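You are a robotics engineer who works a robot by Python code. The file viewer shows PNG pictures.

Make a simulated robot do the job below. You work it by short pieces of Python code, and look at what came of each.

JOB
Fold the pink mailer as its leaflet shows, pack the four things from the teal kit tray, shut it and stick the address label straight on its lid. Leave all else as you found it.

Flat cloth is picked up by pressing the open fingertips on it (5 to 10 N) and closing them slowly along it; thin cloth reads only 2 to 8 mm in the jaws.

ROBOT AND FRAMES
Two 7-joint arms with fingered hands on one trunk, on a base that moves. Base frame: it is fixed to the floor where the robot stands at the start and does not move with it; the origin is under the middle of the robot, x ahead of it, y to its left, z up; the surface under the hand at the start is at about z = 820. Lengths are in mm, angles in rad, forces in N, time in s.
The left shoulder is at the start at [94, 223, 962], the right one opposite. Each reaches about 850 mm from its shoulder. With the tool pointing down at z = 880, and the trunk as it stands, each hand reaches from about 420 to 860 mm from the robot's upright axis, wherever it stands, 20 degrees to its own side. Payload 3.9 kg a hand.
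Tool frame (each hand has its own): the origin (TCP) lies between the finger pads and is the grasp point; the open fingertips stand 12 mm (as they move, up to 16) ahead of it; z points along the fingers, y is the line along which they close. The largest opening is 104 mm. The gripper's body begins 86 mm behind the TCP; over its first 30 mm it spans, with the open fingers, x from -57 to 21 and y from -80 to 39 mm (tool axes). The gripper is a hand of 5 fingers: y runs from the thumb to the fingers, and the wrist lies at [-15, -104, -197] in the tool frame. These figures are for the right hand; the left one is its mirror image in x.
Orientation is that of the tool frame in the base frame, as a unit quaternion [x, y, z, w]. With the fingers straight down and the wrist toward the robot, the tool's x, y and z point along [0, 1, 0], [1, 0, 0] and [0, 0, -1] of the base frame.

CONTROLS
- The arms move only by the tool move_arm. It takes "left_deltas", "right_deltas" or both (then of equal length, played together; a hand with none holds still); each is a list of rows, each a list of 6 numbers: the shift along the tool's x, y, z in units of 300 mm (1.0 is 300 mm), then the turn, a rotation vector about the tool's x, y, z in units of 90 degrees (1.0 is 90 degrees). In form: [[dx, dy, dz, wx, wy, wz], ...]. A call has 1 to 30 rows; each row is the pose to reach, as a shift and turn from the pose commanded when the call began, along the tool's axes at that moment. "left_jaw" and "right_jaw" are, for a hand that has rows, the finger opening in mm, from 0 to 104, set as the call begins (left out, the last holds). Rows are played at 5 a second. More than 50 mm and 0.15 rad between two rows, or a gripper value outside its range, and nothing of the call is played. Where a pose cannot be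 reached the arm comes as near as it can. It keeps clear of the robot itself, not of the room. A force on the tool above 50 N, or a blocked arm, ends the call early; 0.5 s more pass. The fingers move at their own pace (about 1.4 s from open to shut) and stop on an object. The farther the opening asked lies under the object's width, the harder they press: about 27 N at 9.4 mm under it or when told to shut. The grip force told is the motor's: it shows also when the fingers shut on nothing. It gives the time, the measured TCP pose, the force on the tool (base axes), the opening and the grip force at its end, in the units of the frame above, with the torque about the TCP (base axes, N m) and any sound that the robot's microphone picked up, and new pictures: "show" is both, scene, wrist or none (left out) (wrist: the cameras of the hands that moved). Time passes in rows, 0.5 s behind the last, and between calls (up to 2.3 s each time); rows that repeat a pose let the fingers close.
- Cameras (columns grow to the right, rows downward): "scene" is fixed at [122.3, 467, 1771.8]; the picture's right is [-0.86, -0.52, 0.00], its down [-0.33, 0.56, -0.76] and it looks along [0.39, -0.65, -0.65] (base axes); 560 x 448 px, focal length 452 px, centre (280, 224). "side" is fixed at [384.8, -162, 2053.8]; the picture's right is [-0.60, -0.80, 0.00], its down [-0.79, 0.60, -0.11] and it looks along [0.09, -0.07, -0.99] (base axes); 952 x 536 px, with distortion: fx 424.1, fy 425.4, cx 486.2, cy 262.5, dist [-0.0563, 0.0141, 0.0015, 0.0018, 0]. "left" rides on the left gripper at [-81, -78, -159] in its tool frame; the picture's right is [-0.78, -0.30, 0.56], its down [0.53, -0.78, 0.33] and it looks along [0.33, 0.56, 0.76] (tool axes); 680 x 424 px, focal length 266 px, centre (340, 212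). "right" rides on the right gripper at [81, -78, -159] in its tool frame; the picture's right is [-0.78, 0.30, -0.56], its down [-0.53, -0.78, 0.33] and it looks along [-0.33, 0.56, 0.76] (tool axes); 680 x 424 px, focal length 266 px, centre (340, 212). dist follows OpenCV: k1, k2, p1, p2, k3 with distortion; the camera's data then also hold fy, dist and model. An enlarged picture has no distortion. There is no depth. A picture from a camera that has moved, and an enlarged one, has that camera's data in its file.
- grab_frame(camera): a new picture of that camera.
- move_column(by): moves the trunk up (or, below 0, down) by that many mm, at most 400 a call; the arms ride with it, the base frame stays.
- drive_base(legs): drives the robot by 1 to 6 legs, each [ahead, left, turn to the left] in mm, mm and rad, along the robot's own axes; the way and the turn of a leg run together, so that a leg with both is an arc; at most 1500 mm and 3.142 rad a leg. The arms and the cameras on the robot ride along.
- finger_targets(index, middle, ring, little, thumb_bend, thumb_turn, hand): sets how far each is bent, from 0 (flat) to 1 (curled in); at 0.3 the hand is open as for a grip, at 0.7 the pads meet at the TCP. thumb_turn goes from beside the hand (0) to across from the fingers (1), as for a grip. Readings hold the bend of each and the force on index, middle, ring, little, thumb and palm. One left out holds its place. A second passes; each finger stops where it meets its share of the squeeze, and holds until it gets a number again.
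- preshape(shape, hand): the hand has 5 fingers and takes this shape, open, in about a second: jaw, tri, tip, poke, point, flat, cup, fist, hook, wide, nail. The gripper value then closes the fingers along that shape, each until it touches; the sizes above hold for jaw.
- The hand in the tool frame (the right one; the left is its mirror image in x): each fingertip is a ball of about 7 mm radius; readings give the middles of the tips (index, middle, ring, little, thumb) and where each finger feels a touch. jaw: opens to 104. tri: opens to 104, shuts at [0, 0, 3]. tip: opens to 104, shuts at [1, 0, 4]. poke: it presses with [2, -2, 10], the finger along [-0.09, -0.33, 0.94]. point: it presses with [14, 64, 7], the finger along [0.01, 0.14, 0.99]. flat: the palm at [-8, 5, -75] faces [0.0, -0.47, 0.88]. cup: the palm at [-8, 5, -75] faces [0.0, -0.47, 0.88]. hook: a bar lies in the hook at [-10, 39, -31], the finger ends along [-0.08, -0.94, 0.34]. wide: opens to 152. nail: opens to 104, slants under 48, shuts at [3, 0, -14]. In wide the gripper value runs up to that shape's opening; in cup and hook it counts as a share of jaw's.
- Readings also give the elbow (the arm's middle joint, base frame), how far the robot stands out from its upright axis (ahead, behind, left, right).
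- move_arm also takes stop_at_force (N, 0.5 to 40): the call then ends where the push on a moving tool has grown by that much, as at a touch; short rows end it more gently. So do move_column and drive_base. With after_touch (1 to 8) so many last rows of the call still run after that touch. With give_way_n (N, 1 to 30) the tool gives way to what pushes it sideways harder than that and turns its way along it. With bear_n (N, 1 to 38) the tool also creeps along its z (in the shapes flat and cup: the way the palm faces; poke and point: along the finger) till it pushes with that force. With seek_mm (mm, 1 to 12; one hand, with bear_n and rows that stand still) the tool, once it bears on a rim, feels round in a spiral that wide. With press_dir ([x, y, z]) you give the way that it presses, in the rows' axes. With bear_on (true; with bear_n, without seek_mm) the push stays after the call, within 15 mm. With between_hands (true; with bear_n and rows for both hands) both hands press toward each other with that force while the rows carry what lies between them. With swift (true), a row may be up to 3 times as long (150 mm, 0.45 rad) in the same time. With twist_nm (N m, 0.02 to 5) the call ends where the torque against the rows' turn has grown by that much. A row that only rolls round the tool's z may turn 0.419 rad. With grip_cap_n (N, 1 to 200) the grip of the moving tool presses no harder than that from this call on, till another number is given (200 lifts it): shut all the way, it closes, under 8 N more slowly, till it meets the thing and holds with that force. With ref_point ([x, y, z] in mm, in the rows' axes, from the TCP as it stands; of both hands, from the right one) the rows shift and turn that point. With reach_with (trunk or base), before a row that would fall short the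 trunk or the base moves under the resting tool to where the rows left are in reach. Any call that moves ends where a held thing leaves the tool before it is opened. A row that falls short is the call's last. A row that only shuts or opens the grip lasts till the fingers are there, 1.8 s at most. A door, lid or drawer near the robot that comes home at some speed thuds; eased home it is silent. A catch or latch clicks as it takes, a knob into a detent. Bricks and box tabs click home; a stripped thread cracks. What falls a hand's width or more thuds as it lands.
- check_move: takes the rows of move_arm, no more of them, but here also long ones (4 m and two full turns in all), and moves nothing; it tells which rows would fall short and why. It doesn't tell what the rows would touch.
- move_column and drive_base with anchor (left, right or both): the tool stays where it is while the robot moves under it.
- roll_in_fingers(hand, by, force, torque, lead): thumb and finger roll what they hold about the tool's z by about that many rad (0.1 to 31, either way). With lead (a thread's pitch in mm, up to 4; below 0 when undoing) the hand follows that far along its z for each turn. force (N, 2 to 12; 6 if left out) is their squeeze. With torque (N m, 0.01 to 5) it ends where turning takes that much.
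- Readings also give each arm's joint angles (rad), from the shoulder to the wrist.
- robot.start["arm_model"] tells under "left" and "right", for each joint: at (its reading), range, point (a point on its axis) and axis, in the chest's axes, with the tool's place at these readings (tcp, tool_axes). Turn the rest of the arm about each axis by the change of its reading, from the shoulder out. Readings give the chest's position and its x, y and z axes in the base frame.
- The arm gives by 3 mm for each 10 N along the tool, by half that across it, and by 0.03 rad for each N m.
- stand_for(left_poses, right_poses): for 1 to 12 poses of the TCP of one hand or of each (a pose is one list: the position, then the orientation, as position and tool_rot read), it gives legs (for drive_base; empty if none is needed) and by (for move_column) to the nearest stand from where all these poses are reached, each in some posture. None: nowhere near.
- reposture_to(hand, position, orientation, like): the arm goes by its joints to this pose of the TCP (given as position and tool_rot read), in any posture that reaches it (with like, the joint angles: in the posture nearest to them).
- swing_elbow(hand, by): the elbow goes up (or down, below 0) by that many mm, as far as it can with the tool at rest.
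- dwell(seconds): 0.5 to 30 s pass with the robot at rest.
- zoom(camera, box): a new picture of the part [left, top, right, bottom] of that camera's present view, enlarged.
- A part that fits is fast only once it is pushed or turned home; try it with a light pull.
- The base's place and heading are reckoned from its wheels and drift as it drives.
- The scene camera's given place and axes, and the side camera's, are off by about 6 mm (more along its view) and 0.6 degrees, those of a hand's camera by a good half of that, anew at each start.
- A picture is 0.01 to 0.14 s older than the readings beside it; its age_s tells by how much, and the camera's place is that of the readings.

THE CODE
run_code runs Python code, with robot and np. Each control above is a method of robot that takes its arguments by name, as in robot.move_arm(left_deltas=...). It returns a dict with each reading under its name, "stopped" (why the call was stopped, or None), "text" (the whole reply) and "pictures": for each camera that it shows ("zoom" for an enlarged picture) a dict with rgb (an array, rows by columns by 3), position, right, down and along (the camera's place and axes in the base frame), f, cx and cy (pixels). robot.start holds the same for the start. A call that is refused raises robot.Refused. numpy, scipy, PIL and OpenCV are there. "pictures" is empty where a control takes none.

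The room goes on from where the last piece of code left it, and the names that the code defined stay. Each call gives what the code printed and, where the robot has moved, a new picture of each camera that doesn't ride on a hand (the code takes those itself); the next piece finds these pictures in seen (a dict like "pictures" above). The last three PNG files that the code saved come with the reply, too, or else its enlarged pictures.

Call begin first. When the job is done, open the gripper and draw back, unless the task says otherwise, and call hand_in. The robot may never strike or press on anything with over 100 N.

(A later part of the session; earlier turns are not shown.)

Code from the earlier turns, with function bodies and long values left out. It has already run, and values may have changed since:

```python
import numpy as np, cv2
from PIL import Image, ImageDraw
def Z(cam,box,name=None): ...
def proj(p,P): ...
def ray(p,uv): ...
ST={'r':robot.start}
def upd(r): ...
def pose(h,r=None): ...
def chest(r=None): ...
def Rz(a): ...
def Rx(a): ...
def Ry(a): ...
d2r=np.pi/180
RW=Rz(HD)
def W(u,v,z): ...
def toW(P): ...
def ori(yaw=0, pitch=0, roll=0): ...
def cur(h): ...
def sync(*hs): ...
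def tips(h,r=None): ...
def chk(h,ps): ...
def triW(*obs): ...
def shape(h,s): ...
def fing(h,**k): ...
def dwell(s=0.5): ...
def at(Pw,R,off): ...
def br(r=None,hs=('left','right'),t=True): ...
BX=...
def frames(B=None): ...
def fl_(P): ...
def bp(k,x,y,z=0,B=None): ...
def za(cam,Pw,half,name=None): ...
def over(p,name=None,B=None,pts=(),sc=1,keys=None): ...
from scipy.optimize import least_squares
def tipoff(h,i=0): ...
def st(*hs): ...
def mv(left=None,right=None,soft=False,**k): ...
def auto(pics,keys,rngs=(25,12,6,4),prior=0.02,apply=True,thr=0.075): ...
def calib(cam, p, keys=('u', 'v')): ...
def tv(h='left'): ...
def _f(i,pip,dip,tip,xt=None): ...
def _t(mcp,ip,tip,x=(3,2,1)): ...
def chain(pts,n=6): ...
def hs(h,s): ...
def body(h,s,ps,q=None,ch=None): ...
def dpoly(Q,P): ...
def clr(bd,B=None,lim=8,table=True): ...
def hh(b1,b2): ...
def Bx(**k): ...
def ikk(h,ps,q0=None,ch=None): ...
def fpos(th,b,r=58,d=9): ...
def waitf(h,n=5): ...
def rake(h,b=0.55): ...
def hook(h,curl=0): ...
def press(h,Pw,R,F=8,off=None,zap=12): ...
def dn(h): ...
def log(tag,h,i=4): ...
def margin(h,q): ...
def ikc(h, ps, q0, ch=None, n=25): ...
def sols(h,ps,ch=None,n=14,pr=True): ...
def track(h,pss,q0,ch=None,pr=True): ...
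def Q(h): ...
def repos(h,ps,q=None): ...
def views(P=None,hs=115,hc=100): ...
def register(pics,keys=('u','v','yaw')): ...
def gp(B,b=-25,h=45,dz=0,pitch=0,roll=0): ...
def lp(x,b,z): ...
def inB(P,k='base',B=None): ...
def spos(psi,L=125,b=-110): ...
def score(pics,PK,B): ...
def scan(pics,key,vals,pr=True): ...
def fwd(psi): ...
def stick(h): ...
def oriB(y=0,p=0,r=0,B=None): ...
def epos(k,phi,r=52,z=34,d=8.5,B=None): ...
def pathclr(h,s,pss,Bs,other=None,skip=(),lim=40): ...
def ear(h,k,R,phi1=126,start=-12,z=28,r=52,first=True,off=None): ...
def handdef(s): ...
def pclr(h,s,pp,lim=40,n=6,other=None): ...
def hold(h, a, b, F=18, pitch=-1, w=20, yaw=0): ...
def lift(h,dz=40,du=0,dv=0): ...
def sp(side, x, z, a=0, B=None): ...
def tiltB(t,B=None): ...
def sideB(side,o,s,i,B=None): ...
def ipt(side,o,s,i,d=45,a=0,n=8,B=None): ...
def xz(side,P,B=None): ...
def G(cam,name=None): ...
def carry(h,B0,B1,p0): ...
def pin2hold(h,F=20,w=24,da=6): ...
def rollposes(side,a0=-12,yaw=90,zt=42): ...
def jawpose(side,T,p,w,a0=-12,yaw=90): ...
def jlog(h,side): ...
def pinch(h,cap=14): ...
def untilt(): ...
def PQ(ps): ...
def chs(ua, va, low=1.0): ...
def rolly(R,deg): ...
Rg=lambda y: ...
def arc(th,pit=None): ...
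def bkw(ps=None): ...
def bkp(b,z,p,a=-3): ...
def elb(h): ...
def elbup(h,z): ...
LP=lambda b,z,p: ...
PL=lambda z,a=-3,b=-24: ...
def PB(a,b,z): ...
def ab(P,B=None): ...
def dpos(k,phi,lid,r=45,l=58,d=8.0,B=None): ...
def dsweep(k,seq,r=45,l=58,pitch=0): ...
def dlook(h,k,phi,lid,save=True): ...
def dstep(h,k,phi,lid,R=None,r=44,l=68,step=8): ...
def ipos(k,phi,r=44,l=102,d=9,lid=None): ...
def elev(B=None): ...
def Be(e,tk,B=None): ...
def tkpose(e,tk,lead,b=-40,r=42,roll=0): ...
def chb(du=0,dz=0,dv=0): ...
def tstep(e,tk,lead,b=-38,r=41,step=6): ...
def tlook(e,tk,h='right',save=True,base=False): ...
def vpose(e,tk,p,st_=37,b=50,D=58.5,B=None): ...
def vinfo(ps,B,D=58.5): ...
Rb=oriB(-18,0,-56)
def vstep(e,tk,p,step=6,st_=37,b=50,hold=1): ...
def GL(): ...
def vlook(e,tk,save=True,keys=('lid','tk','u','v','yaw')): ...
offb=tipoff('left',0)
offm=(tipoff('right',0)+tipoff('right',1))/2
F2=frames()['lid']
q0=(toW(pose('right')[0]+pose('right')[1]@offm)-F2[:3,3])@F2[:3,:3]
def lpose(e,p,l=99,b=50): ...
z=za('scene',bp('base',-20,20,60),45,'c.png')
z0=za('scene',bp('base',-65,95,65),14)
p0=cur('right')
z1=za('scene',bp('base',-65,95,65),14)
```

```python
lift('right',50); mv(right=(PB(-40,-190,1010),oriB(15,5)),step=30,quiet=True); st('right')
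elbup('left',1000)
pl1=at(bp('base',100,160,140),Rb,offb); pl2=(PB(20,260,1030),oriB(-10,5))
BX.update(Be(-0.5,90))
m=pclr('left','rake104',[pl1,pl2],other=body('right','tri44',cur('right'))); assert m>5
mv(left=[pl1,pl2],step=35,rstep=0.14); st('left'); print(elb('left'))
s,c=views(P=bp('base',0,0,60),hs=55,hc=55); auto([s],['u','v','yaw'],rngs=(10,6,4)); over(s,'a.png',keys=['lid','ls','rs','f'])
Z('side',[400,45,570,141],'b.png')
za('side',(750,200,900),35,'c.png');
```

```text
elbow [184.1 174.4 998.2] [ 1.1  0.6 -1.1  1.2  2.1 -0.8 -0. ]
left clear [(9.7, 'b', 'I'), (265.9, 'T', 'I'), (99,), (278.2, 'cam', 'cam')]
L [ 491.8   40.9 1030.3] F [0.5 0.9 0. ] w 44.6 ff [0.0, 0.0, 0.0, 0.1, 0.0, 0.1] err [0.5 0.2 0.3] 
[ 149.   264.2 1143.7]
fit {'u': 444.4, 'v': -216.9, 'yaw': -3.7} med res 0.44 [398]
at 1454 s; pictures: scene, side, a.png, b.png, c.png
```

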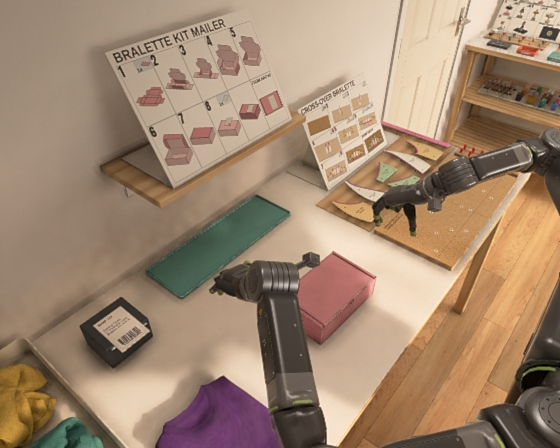

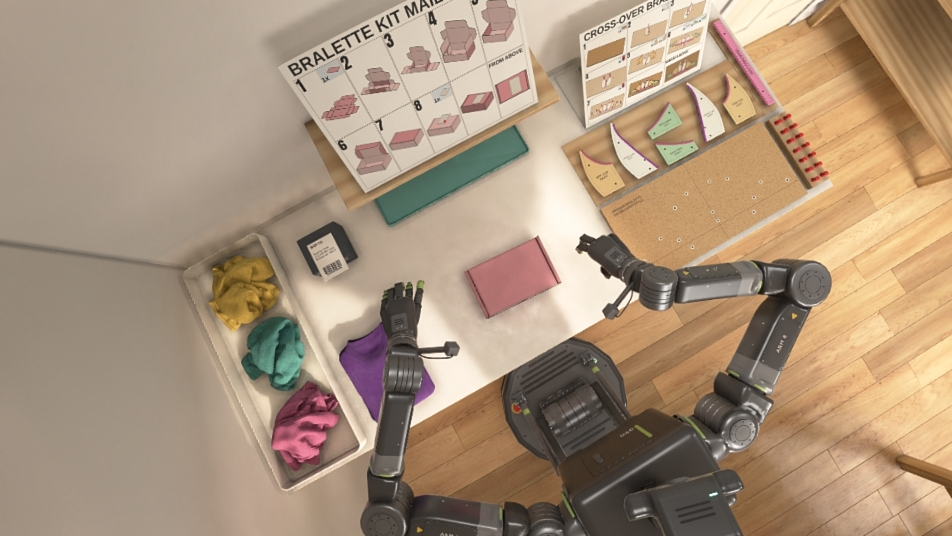

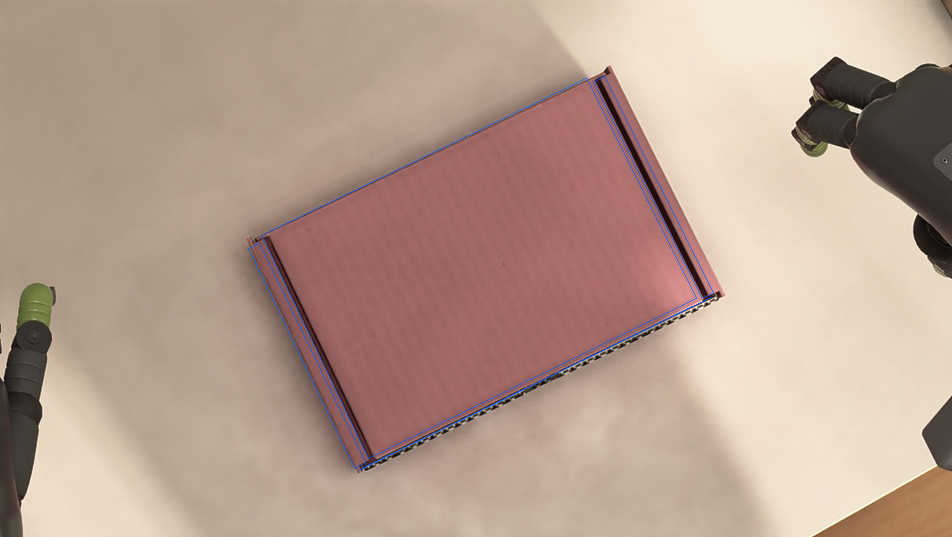

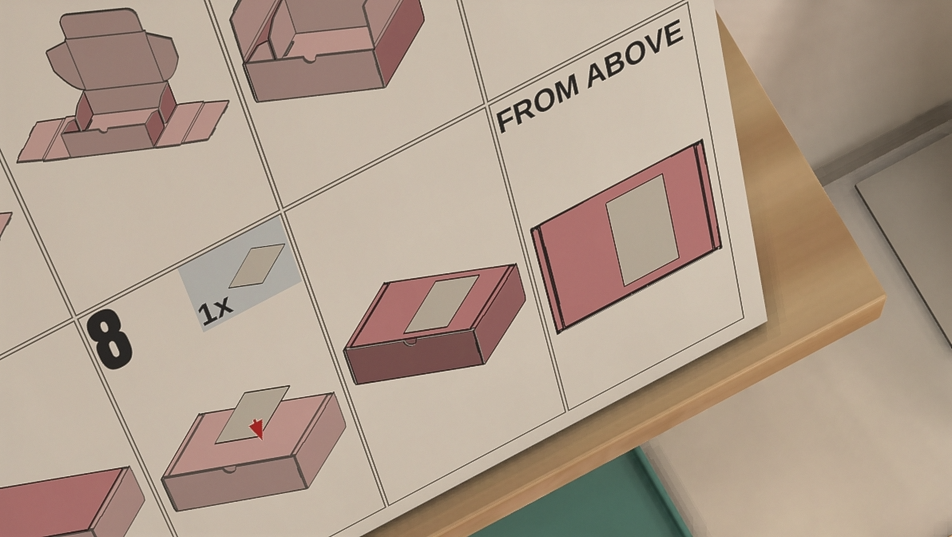

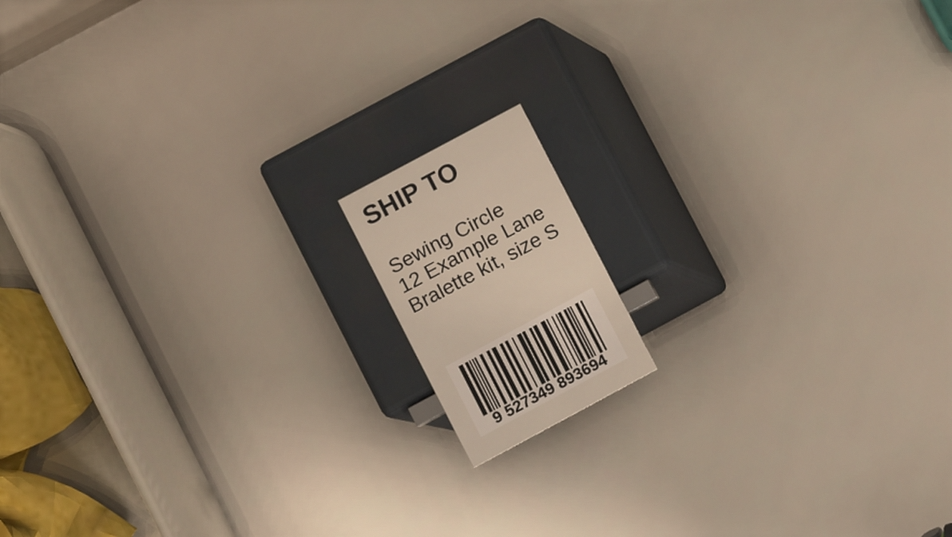

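```python
z=Z('side',[485,62,540,110],'a.png')
src_=np.float32([(531,229),(702,140),(721,248),(557,333)]); dst=np.float32([(73,113.5),(73,-113.5),(-73,-113.5),(-73,113.5)])
H_=cv2.getPerspectiveTransform(src_,dst)
L_=cv2.perspectiveTransform(np.float32([[(606,204),(663,174),(679,257),(625,286)]]),H_)[0]; print(L_,L_.mean(0))
zs=za('side',(750,200,900),35); zc=za('scene',(750,200,900),45,'b.png')
```

```text
[[ 56.2  17.4]
 [ 56.6 -58.7]
 [-56.6 -58.6]
 [-57.8  16. ]] [ -0.4 -21. ]
at 1454 s; pictures: a.png, b.png
```

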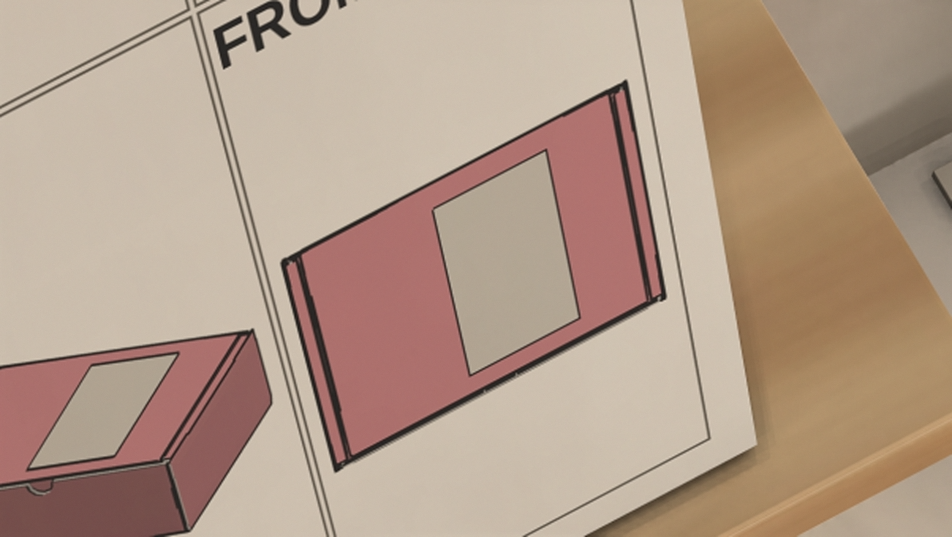

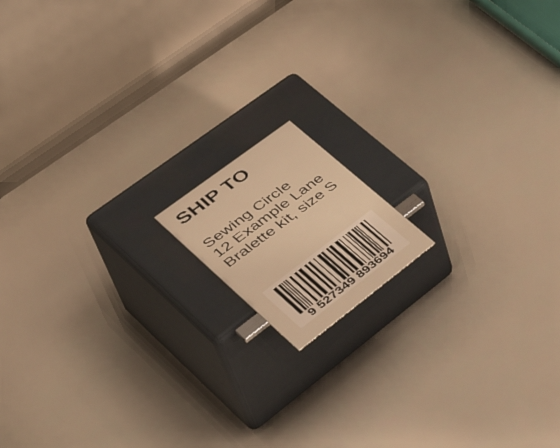

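```python
LC=[]
for n,a_,b_ in (('TL',(338,200),(155,217)),('TR',(520,104),(290,121)),('BR',(657,369),(435,248)),('BL',(475,466),(299,350))):
    X,e=triW((zs,a_),(zc,b_)); LC.append(X); print(n,X,e)
LC=np.array(LC); print('len',np.linalg.norm(LC[0]-LC[3]),np.linalg.norm(LC[1]-LC[2]),'wid',np.linalg.norm(LC[0]-LC[1]),np.linalg.norm(LC[3]-LC[2]))
d=(LC[0]+LC[1]-LC[2]-LC[3]); print('yaw',np.degrees(np.arctan2(d[1],d[0])))
for n,a_,b_ in (('bar L front',(419,424),(246,339)),('bar R front',(659,296),(423,203)),('bar L back',(408,407),(235,330)),('top BL',(262,166),(87,220)),('top BR',(540,18),(293,74)),('foot FR',(725,288),(453,272))):
    print(n,*triW((zs,a_),(zc,b_)))
```

```text
TL [800.3 234.5 903.2] [0.3, 0.3]
TR [799.1 159.2 902.7] [0.1, 0.1]
BR [687.  161.6 897.8] [0.1, 0.1]
BL [687.9 236.2 901.1] [0.5, 0.5]
len 112.41360480867318 112.2513207207002 wid 75.36432538886595 74.66000576386799
yaw -1.0584034098232067
bar L front [712.2 247.4 900.1] [0.5, 0.5]
bar R front [711.  148.5 898.7] [0.4, 0.4]
bar L back [719.6 247.8 900.8] [0.5, 0.5]
top BL [827.1 254.6 899.5] [0.5, 0.5]
top BR [825.7 138.5 899.6] [0.2, 0.2]
foot FR [719.5 140.3 827.4] [0.0, 0.0]
at 1454 s; pictures: none, as the robot has not moved
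```

```python
def oriU(yaw,pitch,roll=0): return ori(yaw,pitch,roll)@Rz(np.pi)
c0,Rc0=chest(); print(toW(c0),Q('left'))
ppick=at((700,198,900.5),oriU(-1,86),(0,0,3))
for du,dz in ((0,0),(50,0),(50,-60)):
    print('pick',du,dz); sols('left',ppick,chb(du,dz),n=16)
play=at(bp('base',-44,-21,88),oriU(BX['yaw'],76),(0,0,3))
for du,dz in ((-60,0),(-130,0),(-130,-60)):
    print('lay',du,dz); sols('left',play,chb(du,dz),n=16)
for p_,zz in ((80,88),(76,88),(70,86),(65,85)):
    print(p_,zz,clr(body('left','tri0',at(bp('base',-44,-21,zz),oriU(BX['yaw'],p_),(0,0,3))),lim=12))
```

```text
[ -92.2 -217.9 1140.4] [ 1.6  1.  -1.3  1.7  1.3 -1.2  0.5]
pick 0 0
    1.39  0.63 -1.45  0.71 -1.75  0.55  0.09 m 0.67 elbow [ 208.9  186.2 1071.6]
    1.17  0.06  0.74  0.71 -0.13 -0.96  2.46 m 0.47 elbow [ 239.8   44.8 1004.6]
    1.54 -0.03  1.88  0.71  2.19  0.74 -1.15 m 0.37 elbow [ 268.    18.8 1098.8]
    1.71  0.51 -2.51  0.71  2.58 -0.25  2.90 m 0.06 elbow [ 232.9  158.9 1144.2]
    1.50  0.63 -1.77  0.73  1.57 -0.45 -2.97 m 0.03 elbow [ 212.9  187.5 1095.7]
pick 50 0
    1.32  0.84 -1.40  1.10 -2.03  0.60  0.41 m 0.83 elbow [ 213.1  239.3 1068.2]
    0.96  0.03  0.60  1.10  0.02 -1.16  2.51 m 0.43 elbow [257.6  30.8 946.1]
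    1.51  0.83 -1.76  1.10  1.23 -0.47 -2.63 m 0.37 elbow [ 221.5  239.1 1104.2]
    1.68 -0.14  2.10  1.10  2.25  0.80 -1.51 m 0.26 elbow [ 319.6  -16.8 1142.3]
pick 50 -60
    1.43  0.87 -1.40  1.16 -1.99  0.71  0.39 m 0.87 elbow [ 210.9  247.6 1034.4]
    1.05  0.02  0.61  1.16 -0.04 -1.29  2.53 m 0.42 elbow [273.7  26.8 910.1]
    1.60  0.87 -1.71  1.16  1.27 -0.60 -2.68 m 0.32 elbow [ 214.6  247.8 1066.7]
    1.81 -0.16  2.11  1.16  2.12  0.83 -1.45 m 0.25 elbow [ 315.7  -22.8 1125.2]
lay -60 0
    1.59  0.20 -1.77  1.76  0.79 -1.37 -1.51 m 0.60 elbow [ 206.    56.9 1118.4]
    0.53 -0.32 -0.55  1.76  2.80  1.70  0.40 m 0.06 elbow [  35.8 -103.9  869.5]
lay -130 0
    1.53  0.17 -1.68  1.49  0.80 -1.27 -1.73 m 0.57 elbow [ 136.1   45.9 1101.6]
    0.68 -0.36 -0.42  1.49  2.83  1.56  0.36 m 0.03 elbow [   4.3 -113.4  900.1]
lay -130 -60
    1.68  0.17 -1.69  1.52  0.95 -1.30 -1.74 m 0.58 elbow [ 137.7   47.8 1090.5]
80 88 [(0.2, 'f', 'M'), (0.7, 'f', 'I'), (0.9, 'lid', 'M'), (0.9, 'tk', 'M'), (1.3, 'lid', 'I'), (1.3, 'tk', 'I'), (5.5, 'f', 'R'), (8.9, 'lid', 'R'), (8.9, 'tk', 'R')]
76 88 [(2.1, 'f', 'M'), (2.4, 'lid', 'M'), (2.5, 'tk', 'M'), (2.8, 'f', 'I'), (2.9, 'lid', 'I'), (2.9, 'tk', 'I'), (7.3, 'f', 'R'), (10.7, 'lid', 'R'), (10.7, 'tk', 'R')]
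70 86 [(1.9, 'lid', 'M'), (2.6, 'lid', 'I'), (2.8, 'tk', 'M'), (3.0, 'f', 'M'), (3.4, 'f', 'I'), (3.6, 'tk', 'I'), (9.4, 'f', 'R')]
65 85 [(2.1, 'lid', 'M'), (2.9, 'lid', 'I'), (3.8, 'tk', 'M'), (4.0, 'f', 'M'), (4.2, 'tk', 'I'), (4.5, 'f', 'I'), (11.3, 'f', 'R')]
at 1454 s; pictures: none, as the robot has not moved
```

```python
r=upd(robot.drive_base(legs=[[50,0,0]])); sync(); br()
shape('left','tri'); waitf('left'); mv(left=(None,None),hold=6,lj=30,quiet=True)
WL=np.array([15,-104,-197.])
w0=toW(cur('left')[0]+cur('left')[1]@WL); print('wrist',w0)
for sg in (1,-1):
    pss=[at(w0+(np.array([400,170,1120])-w0)*min(1,t*2),ori(-10*(1-t),5+75*min(1,t*1.3))@Rz(sg*np.pi*t),WL) for t in np.linspace(0,1,9)[1:]]
    print('sign',sg); o=track('left',pss,Q('left'))
    if o is not None and abs(o[-1][6])>1.5 and o[-1][5]<0: good=pss
print([toW(p[0]) for p in good]); chk('left',good)
```

```text
L [ 541.    41.5 1031.9] F [ 0.  -0.9  0.5] w 44.6 ff [0.0, 0.0, 0.1, 0.0, 0.1, 0.0]  
R [ 437.3 -401.1 1009.9] F [-0.5  0.5 -1. ] w 75.6 ff [0.1, 0.0, 0.0, 0.0, 0.1, 0.0]  
wrist [ 428.4   87.3 1218.7]
sign 1
    1.47  0.99 -1.17  1.71  1.28 -0.94  0.14 m 0.80 elbow [ 181.4  275.6 1114. ]
    1.33  1.03 -1.06  1.73  1.47 -0.78 -0.43 m 0.78 elbow [ 165.1  283.6 1091.9]
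    1.17  1.06 -0.92  1.74  1.67 -0.75 -1.06 m 0.78 elbow [ 148.3  289.2 1070.6]
    1.02  1.08 -0.80  1.73  1.75 -0.81 -1.63 m 0.78 elbow [ 131.2  293.2 1052.4]
    0.99  1.07 -0.76  1.73  1.63 -0.87 -1.98 m 0.78 elbow [ 131.9  291.5 1048. ]
    1.02  1.09 -0.81  1.73  1.43 -0.86 -2.25 m 0.75 elbow [ 131.2  293.6 1053.8]
    1.13  1.12 -0.96  1.73  1.23 -0.94 -2.39 m 0.61 elbow [ 129.9  298.9 1071.4]
    1.28  1.16 -1.17  1.73  1.03 -1.03 -2.52 m 0.48 elbow [ 129.   303.6 1093.8]
sign -1
    1.51  1.00 -1.22  1.71  0.85 -1.18  1.01 m 0.80 elbow [ 180.4  276.8 1120.3]
    1.36  1.04 -1.10  1.73  0.57 -1.23  1.46 m 0.78 elbow [ 164.7  284.7 1096.7]
    1.18  1.06 -0.94  1.74  0.40 -1.31  1.88 m 0.70 elbow [ 148.4  289.4 1071.8]
    0.94  1.04 -0.68  1.73  0.31 -1.36  2.25 m 0.65 elbow [ 133.2  287.  1036.6]
    0.73  0.78 -0.25  1.73  0.18 -1.47  2.39 m 0.53 elbow [149.2 238.6 964.5]
    0.71  0.39  0.14  1.73  0.02 -1.50  2.39 m 0.51 elbow [186.1 138.9 907.7]
    0.78  0.14  0.37  1.73 -0.04 -1.63  2.44 m 0.38 elbow [216.2  62.8 904.6]
    0.87 -0.05  0.56  1.73 -0.06 -1.75  2.57 m 0.25 elbow [238.9   7.5 921.8]
[array([ 578.9,  110. , 1035.9]), array([ 590.9,  168.9, 1038.9]), array([ 586.8,  220.5, 1032.9]), array([ 576.2,  259. , 1015.6]), array([ 575.6,  260.5, 1016. ]), array([ 583.3,  246.2, 1017.9]), array([579.4, 219.8, 996.8]), array([575.9, 185. , 983.4])]
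every row is in reach
left fingertips at the last pose, as now bent (base frame): [[596.0, 116.0, 960.0], [594.0, 99.0, 960.0], [539.0, 90.0, 999.0], [531.0, 79.0, 1001.0], [602.0, 108.0, 1004.0]]
at 1462 s; pictures: scene, side
```

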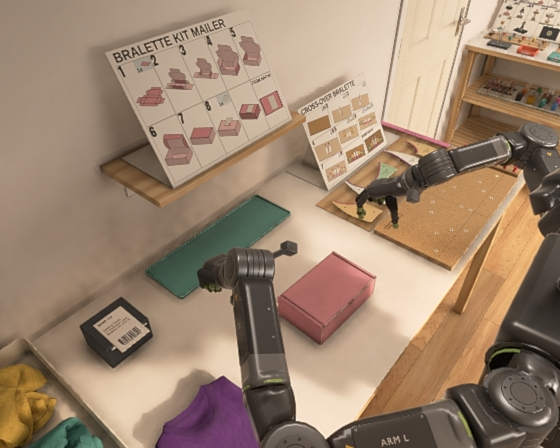

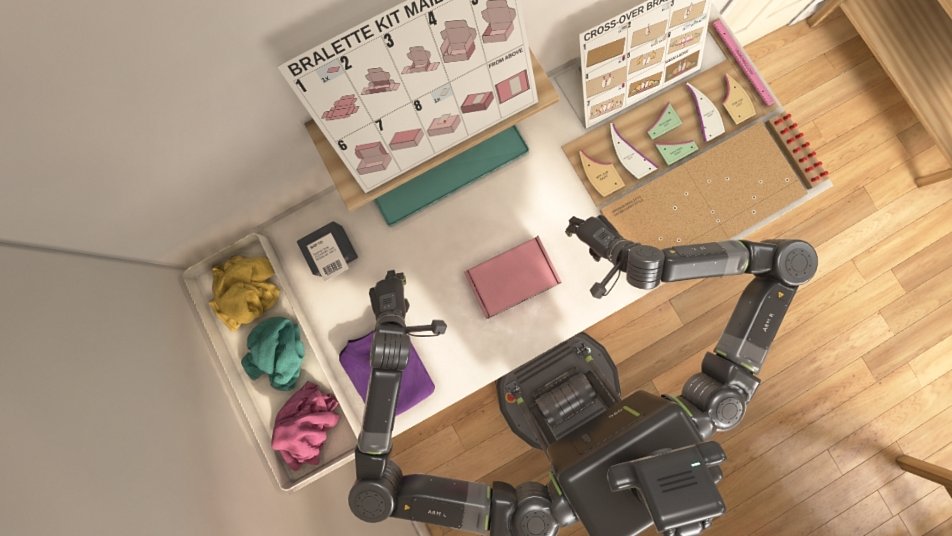

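```python
sg=1
good=[at(w0+(np.array([400,170,1120])-w0)*min(1,t*2),ori(-10*(1-t),5+75*min(1,t*1.3))@Rz(sg*np.pi*t),WL) for t in np.linspace(0,1,9)[1:]]
print([toW(p[0]) for p in good]); r=chk('left',good)
assert 'every row' in r['text']
mv(left=good[:4],step=40,rstep=0.145); print(elb('left'),Q('left'))
mv(left=good[4:],step=40,rstep=0.145); print(elb('left'),Q('left'))
st('left')
pl=G('left'); over(pl,'a.png',sc=1.5,pts=LC,keys=['lid'])
```

```text
[array([ 556. ,   33. , 1032.5]), array([ 553.4,   25.5, 1028.5]), array([ 545.2,   31.8, 1014.5]), array([540.4,  53.3, 991.4]), array([551.8,  69.5, 990.7]), array([572.6,  99.5, 997.1]), array([575.7, 140.2, 985.5]), array([575.9, 185. , 983.4])]
every row is in reach
left fingertips at the last pose, as now bent (base frame): [[596.0, 116.0, 960.0], [594.0, 99.0, 960.0], [539.0, 90.0, 999.0], [531.0, 79.0, 1001.0], [602.0, 108.0, 1004.0]]
L [541.   52.2 989.2] F [-0.1  0.1  0. ] w 30.6 ff [0.0, 0.0, 0.0, 0.1, 0.0, 0.1] err [ 0.6 -1.1 -2.2] 
[ 127.5  303.1 1091.8] [ 1.2  1.2 -1.1  1.7  1.9 -0.7 -1.7]
L [575.4 185.6 982.4] F [0.1 0.4 0. ] w 30.6 ff [0.1, 0.0, 0.0, 0.1, 0.0, 0.0] err [-0.6  0.6 -1. ] 
[ 126.9  303.7 1105.1] [ 1.4  1.2 -1.3  1.7  1.  -1.  -2.5]
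at 1468 s; pictures: scene, side, a.png
```

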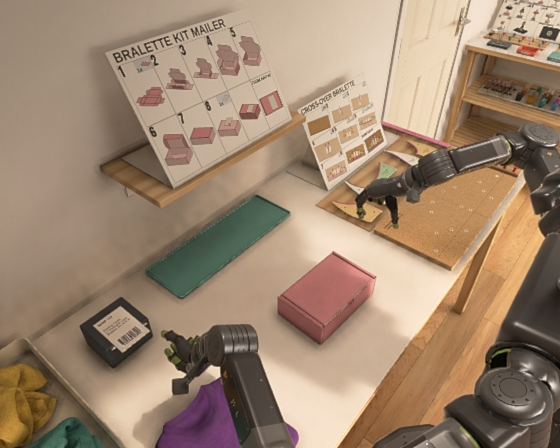

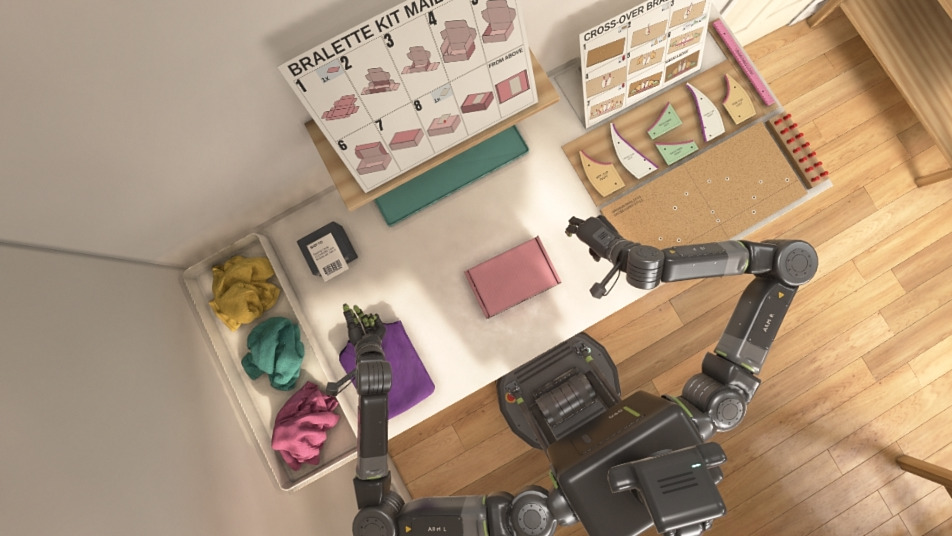

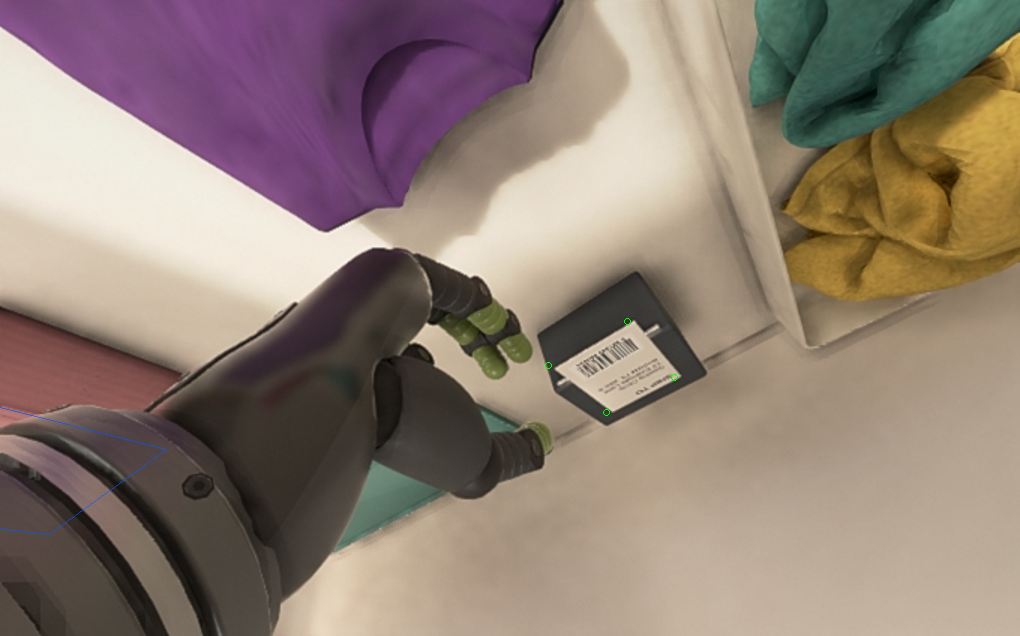

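```python
def ZL(box,name=None):
    p=dict(Z('left',box,name)); g=G('left'); p['position']=g['position']; return p
za0=ZL([340,190,480,290],'a.png')
Rk=oriU(-1,85)
mv(left=[at((620,200,930),Rk,(0,0,3)),at((650,201,902),Rk,(0,0,3))],step=18); st('left'); print(elb('left'),Q('left'))
pl=G('left'); over(pl,'b.png',sc=1.5,pts=LC,keys=['lid'])
uv=proj(pl,LC@RW.T); x0,y0=uv.min(0)-25; x1,y1=uv.max(0)+25
za1=ZL([x0,y0,x1,y1],'c.png')
```

```text
L [646.3 200.7 901.9] F [-0.7  0.1 -1.3] w 30.6 ff [0.0, 0.0, 0.0, 0.1, 0.0, 0.0] err [-0.7 -0.3 -0.4] 
[ 170.6  275.8 1072.7] [ 1.3  1.  -1.4  1.4  1.  -0.7 -2.6]
at 1471 s; pictures: scene, side, a.png, b.png, c.png
```

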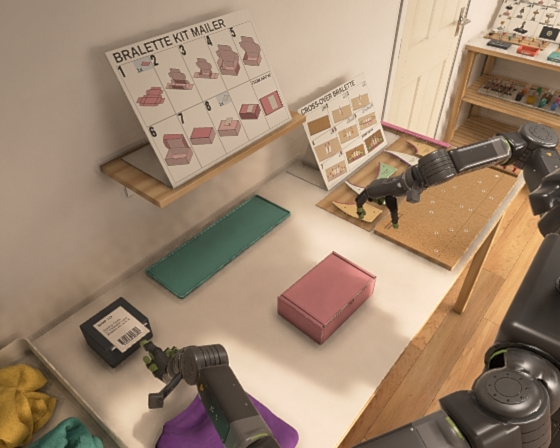

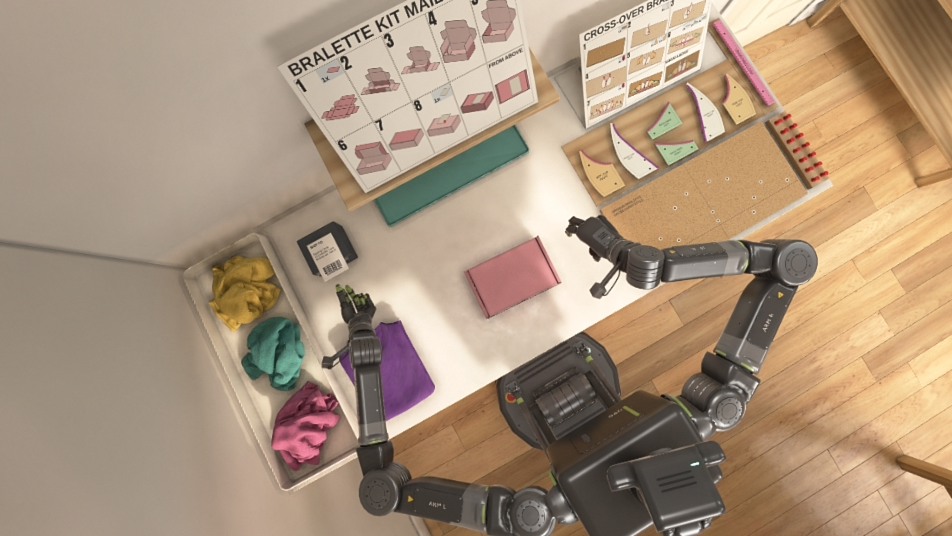

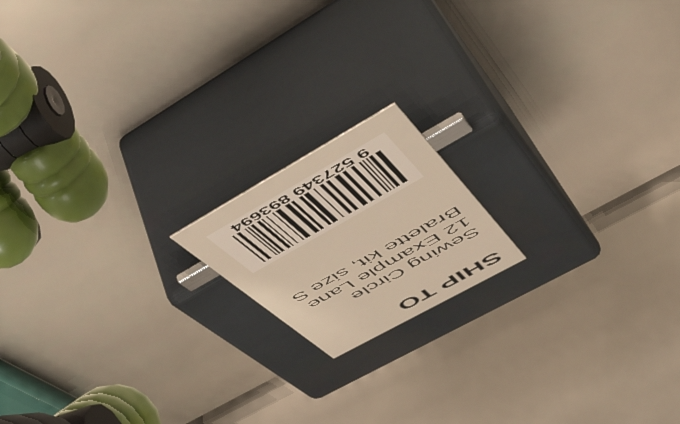

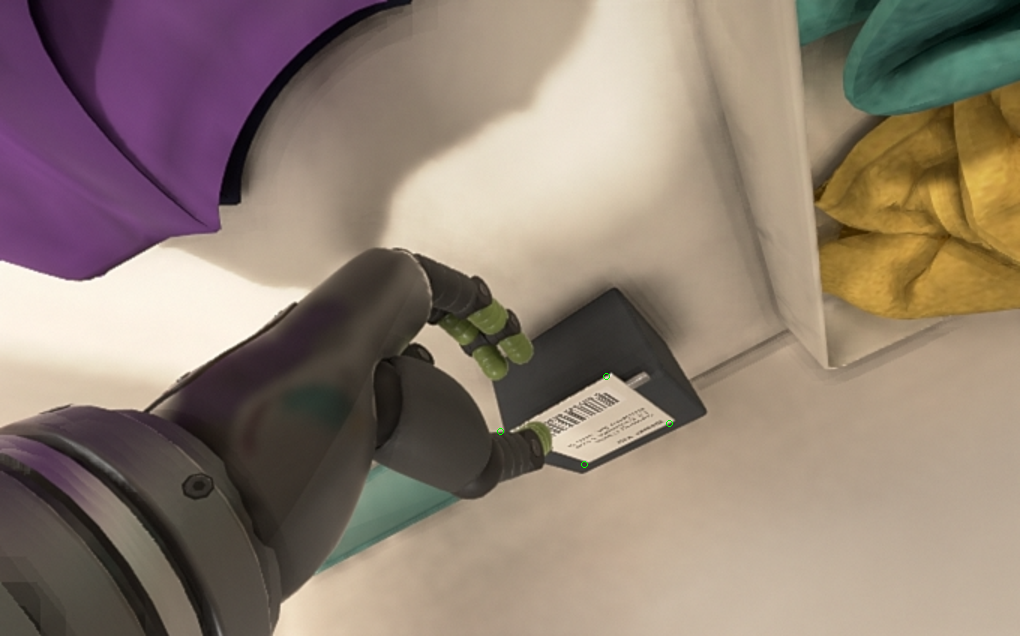

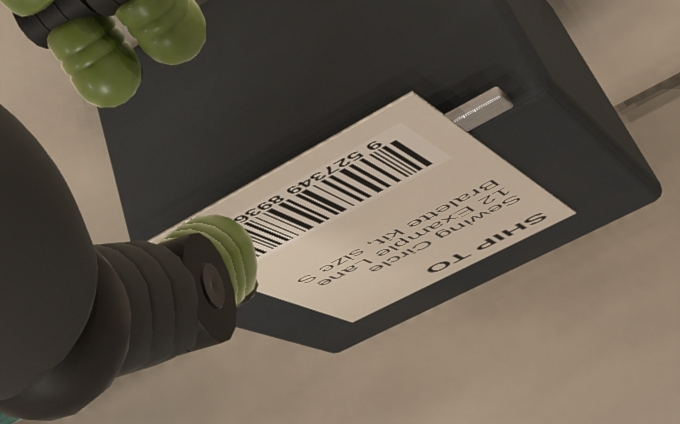

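```python
src='''
LL,LW=112.3,75.0
LP=np.array([(LL/2,LW/2,0),(LL/2,-LW/2,0),(-LL/2,-LW/2,0),(-LL/2,LW/2,0)])  # TL TR BR BL
def lab(x): return LP@(Rz(x[3]*d2r)@Ry(x[4]*d2r)@Rx(x[5]*d2r)).T+x[:3]
def labfit(obs,x0,flat=False):
    def res(x):
        C=lab(x); o=[]
        for p,uv,i in obs:
            d=ray(p,uv); e=W(*C[i])-p['position']; o+=list(e-d*(d@e))
        return np.r_[o,(x[4:]-x0[4:])*(10 if flat else 0.01)]
    s=least_squares(res,np.array(x0,float)); print('label',s.x.round(1).tolist(),'res',np.linalg.norm(s.fun[:-2].reshape(-1,3),axis=1).round(1).tolist()); return s.x
'''
open('h26.py','w').write(src); exec(src)
o0=[(za0,(526,257),0),(za0,(334,358),1),(za0,(169,236),2),(za0,(394,102),3)]
o1=[(za1,(576,212),0),(za1,(354,322),1),(za1,(413,91),3)]
x0=np.array([743,198,900,-1,0,0.])
labfit(o0,x0,True); labfit(o1,x0,True); xl=labfit(o0+o1,x0,True); labfit(o0+o1,x0)
s=za('side',(700,200,900),25); 
over(s,'a.png',pts=list(tips('left')[[0,1,4]])+list(lab(xl)),keys=['lid'])
c=za('scene',(690,200,900),35); over(c,'b.png',pts=list(tips('left')[[0,1,4]])+list(lab(xl)),keys=['lid']); print(tips('left'))
```

```text
label [741.6, 203.5, 905.8, -0.4, -0.0, 0.0] res [0.3, 0.4, 0.5, 0.3]
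label [740.5, 202.6, 903.4, -0.3, -0.0, -0.0] res [0.5, 0.5, 0.5]
label [745.0, 202.2, 902.8, -0.4, -0.0, -0.0] res [1.6, 1.5, 0.1, 0.7, 0.9, 0.9, 2.0]
label [747.2, 201.6, 901.5, -0.4, -0.8, -0.4] res [1.5, 0.7, 0.4, 1.1, 0.8, 1.3, 1.1]
[[648.6 208.5 880.1]
 [648.5 191.5 880.1]
 [591.5 176.6 914.4]
 [585.4 164.7 916. ]
 [650.5 202.1 924.3]]
at 1471 s; pictures: a.png, b.png
```

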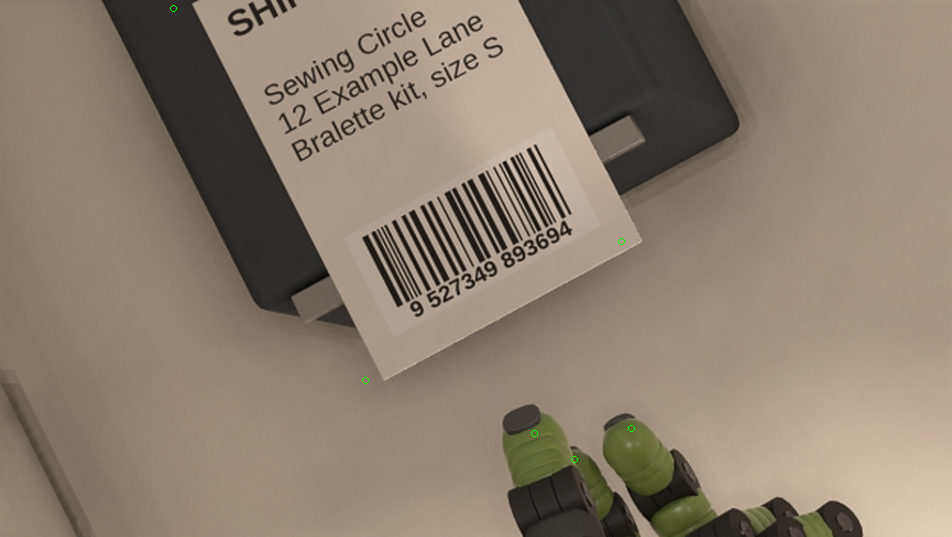

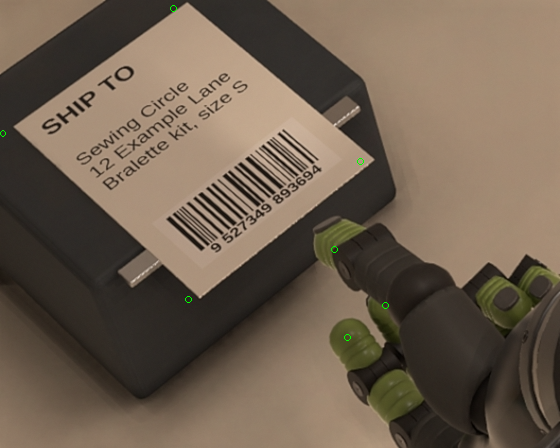

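```python
Rk=oriU(-0.7,85)
mv(left=at((680,199.5,901),Rk,(0,0,3)),step=10,quiet=True); st('left')
mv(left=(None,None),hold=3,lj=18,quiet=True)
r=mv(left=at((700,199.5,901),Rk,(0,0,3)),step=3,stop_at_force=2); st('left'); print(tips('left')[[0,1,4]])
s=za('side',(700,200,900),25); over(s,'a.png',pts=list(tips('left')[[0,1,4]]),keys=['lid'])
c=za('scene',(690,200,900),30); over(c,'b.png',pts=list(tips('left')[[0,1,4]]),keys=['lid'])
za2=ZL([290,200,470,320],'c.png')
```

```text
L [698.4 199.7 901. ] F [-0.1 -0.1  0.4] w 16.7 ff [0.0, 0.0, 0.0, 0.0, 0.0, 0.0] err [ 1.4  0.2 -0.3] 
[[698.4 209.  883.5]
 [698.4 191.1 883.7]
 [700.4 199.8 917. ]]
at 1477 s; pictures: scene, side, a.png, b.png, c.png
```

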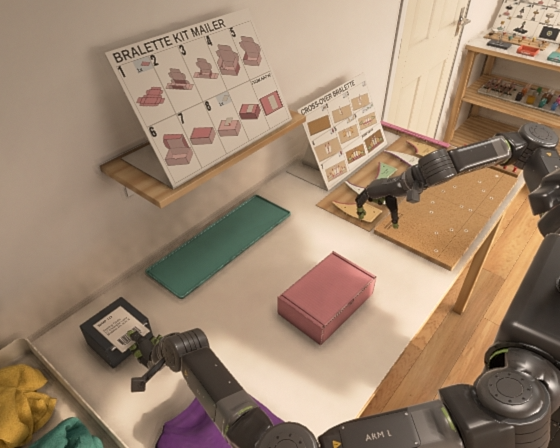

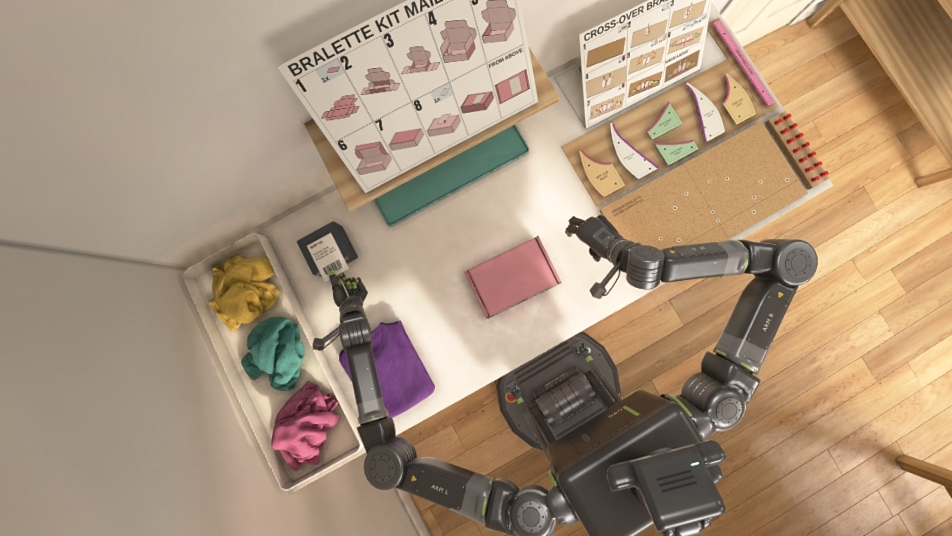

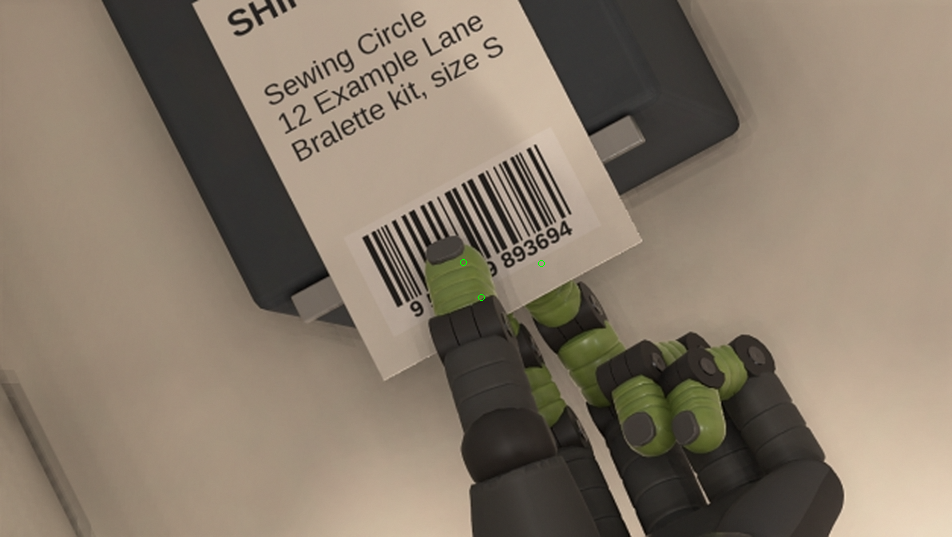

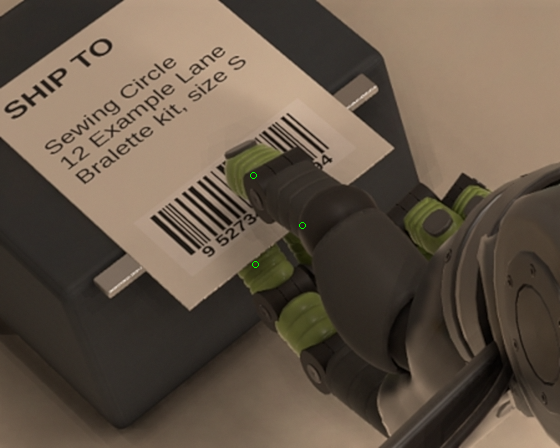

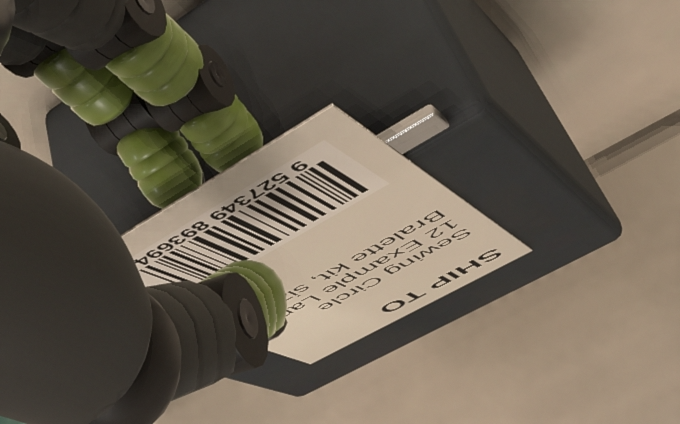

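```python
mv(left=(None,None),hold=10,lj=0,grip_cap_n=7,soft=True); dwell(0.6); br(hs=['left']); print(tips('left')[[0,1,4]])
za3=ZL([290,200,470,320],'c.png'); c=za('scene',(740,200,900),40,'b.png')
```

```text
L [695.6 201.  899.3] F [ 0.1 -0.1 -0. ] w 0.0 ff [3.5, 2.7, 0.0, 0.0, 6.2, 0.0] err [-1.4  1.4 -2. ]  touch I:[-7.2 -1.1  4.5]@[700.3 208.1 900. ] M:[9.8 0.9 3.2]@[698.6 191.1 898.1] T:[ 0.6 -1.   3.3]@[699.  200.3 900. ]
L [695.6 201.  899.3] F [0.1 0.1 0.1] w 0.0 ff [3.5, 2.7, 0.1, 0.0, 6.3, 0.0] err [-1.4  1.4 -2. ]  touch I:[-7.7 -0.6  4.3]@[700.1 208.6 899.5] M:[9.7 0.5 3. ]@[698.4 191.2 898.6] T:[-0.2 -1.4  3.5]@[699.2 201.1 900.4]
[[699.4 210.  895. ]
 [697.7 191.8 893.3]
 [698.9 200.6 905.5]]
at 1481 s; pictures: scene, side, c.png, b.png
```

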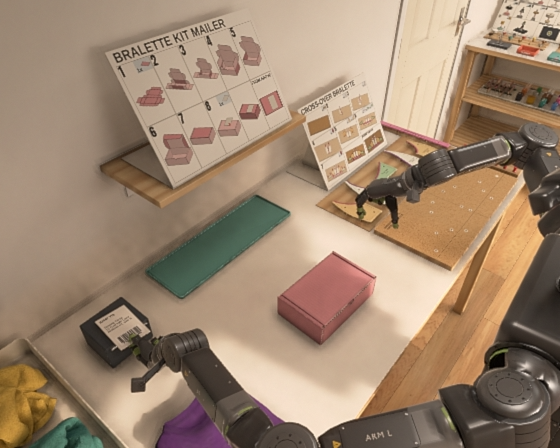

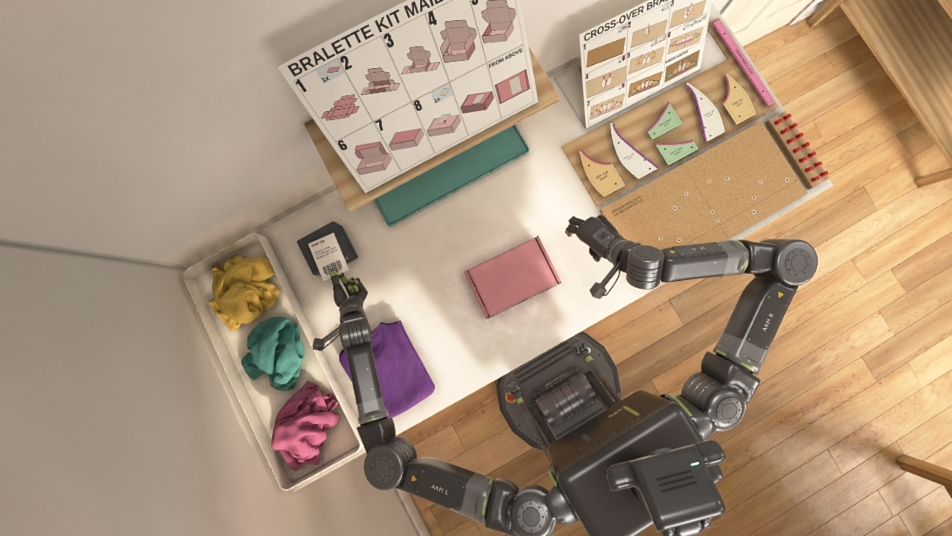

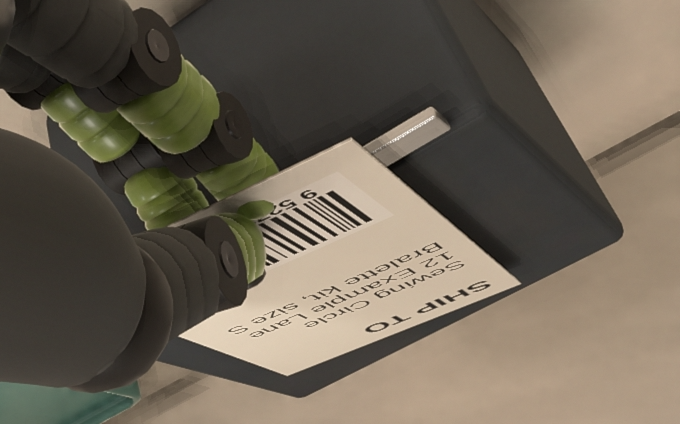

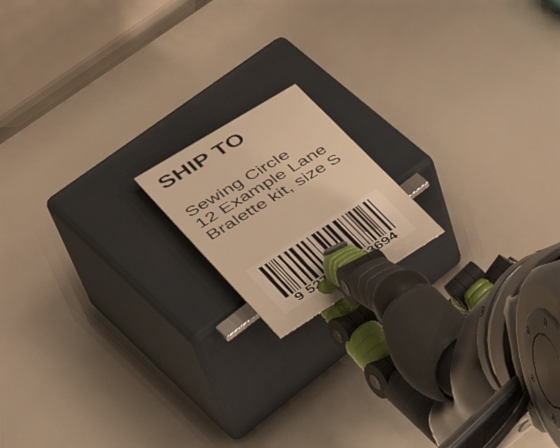

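```python
p0=cur('left')
mv(left=(p0[0]+W(-3,0,20),None),step=4,soft=True); mv(left=(p0[0]+W(-90,-30,70),None),step=10,soft=True); dwell(1); br(hs=['left'])
P_=toW(pose('left')[0])+[45,0,0]
zs=za('side',P_,30,'a.png'); zc=za('scene',P_,42,'b.png'); zl=ZL([290,200,470,320],'c.png')
```

```text
L [693.2 199.6 921.6] F [0.  0.5 0.5] w 0.0 ff [3.7, 2.7, 0.0, 0.1, 6.2, 0.0] err [-0.8  0.   0.3]  touch I:[-8.2 -0.5  4.9]@[698.2 207.7 921.6] M:[10.   0.   2.4]@[695.4 189.5 921.4] T:[-0.4 -1.2  3.2]@[696.5 199.9 922.5]
L [604.9 169.9 971.1] F [-0.1  0.8  0. ] w 0.0 ff [3.6, 2.2, 0.0, 0.0, 5.7, 0.1] err [-2.1  0.3 -0.2]  touch I:[-7.3 -1.7  3.8]@[608.9 177.1 972.5] M:[10.1  0.9  2.7]@[607.3 159.7 970. ] T:[-1.1 -0.7  2.3]@[607.3 170.9 971.6]
L [604.6 169.8 970.8] F [ 0.1 -0.1  0. ] w 0.0 ff [3.6, 2.0, 0.0, 0.0, 5.7, 0.1] err [-2.4  0.3 -0.5]  touch I:[-7.5 -1.6  3.7]@[608.5 177.3 972.1] M:[10.   0.7  3.8]@[608.2 159.8 969.8] T:[-1.2 -0.9  2.6]@[607.3 171.  971.5]
at 1486 s; pictures: scene, side, a.png, b.png, c.png
```

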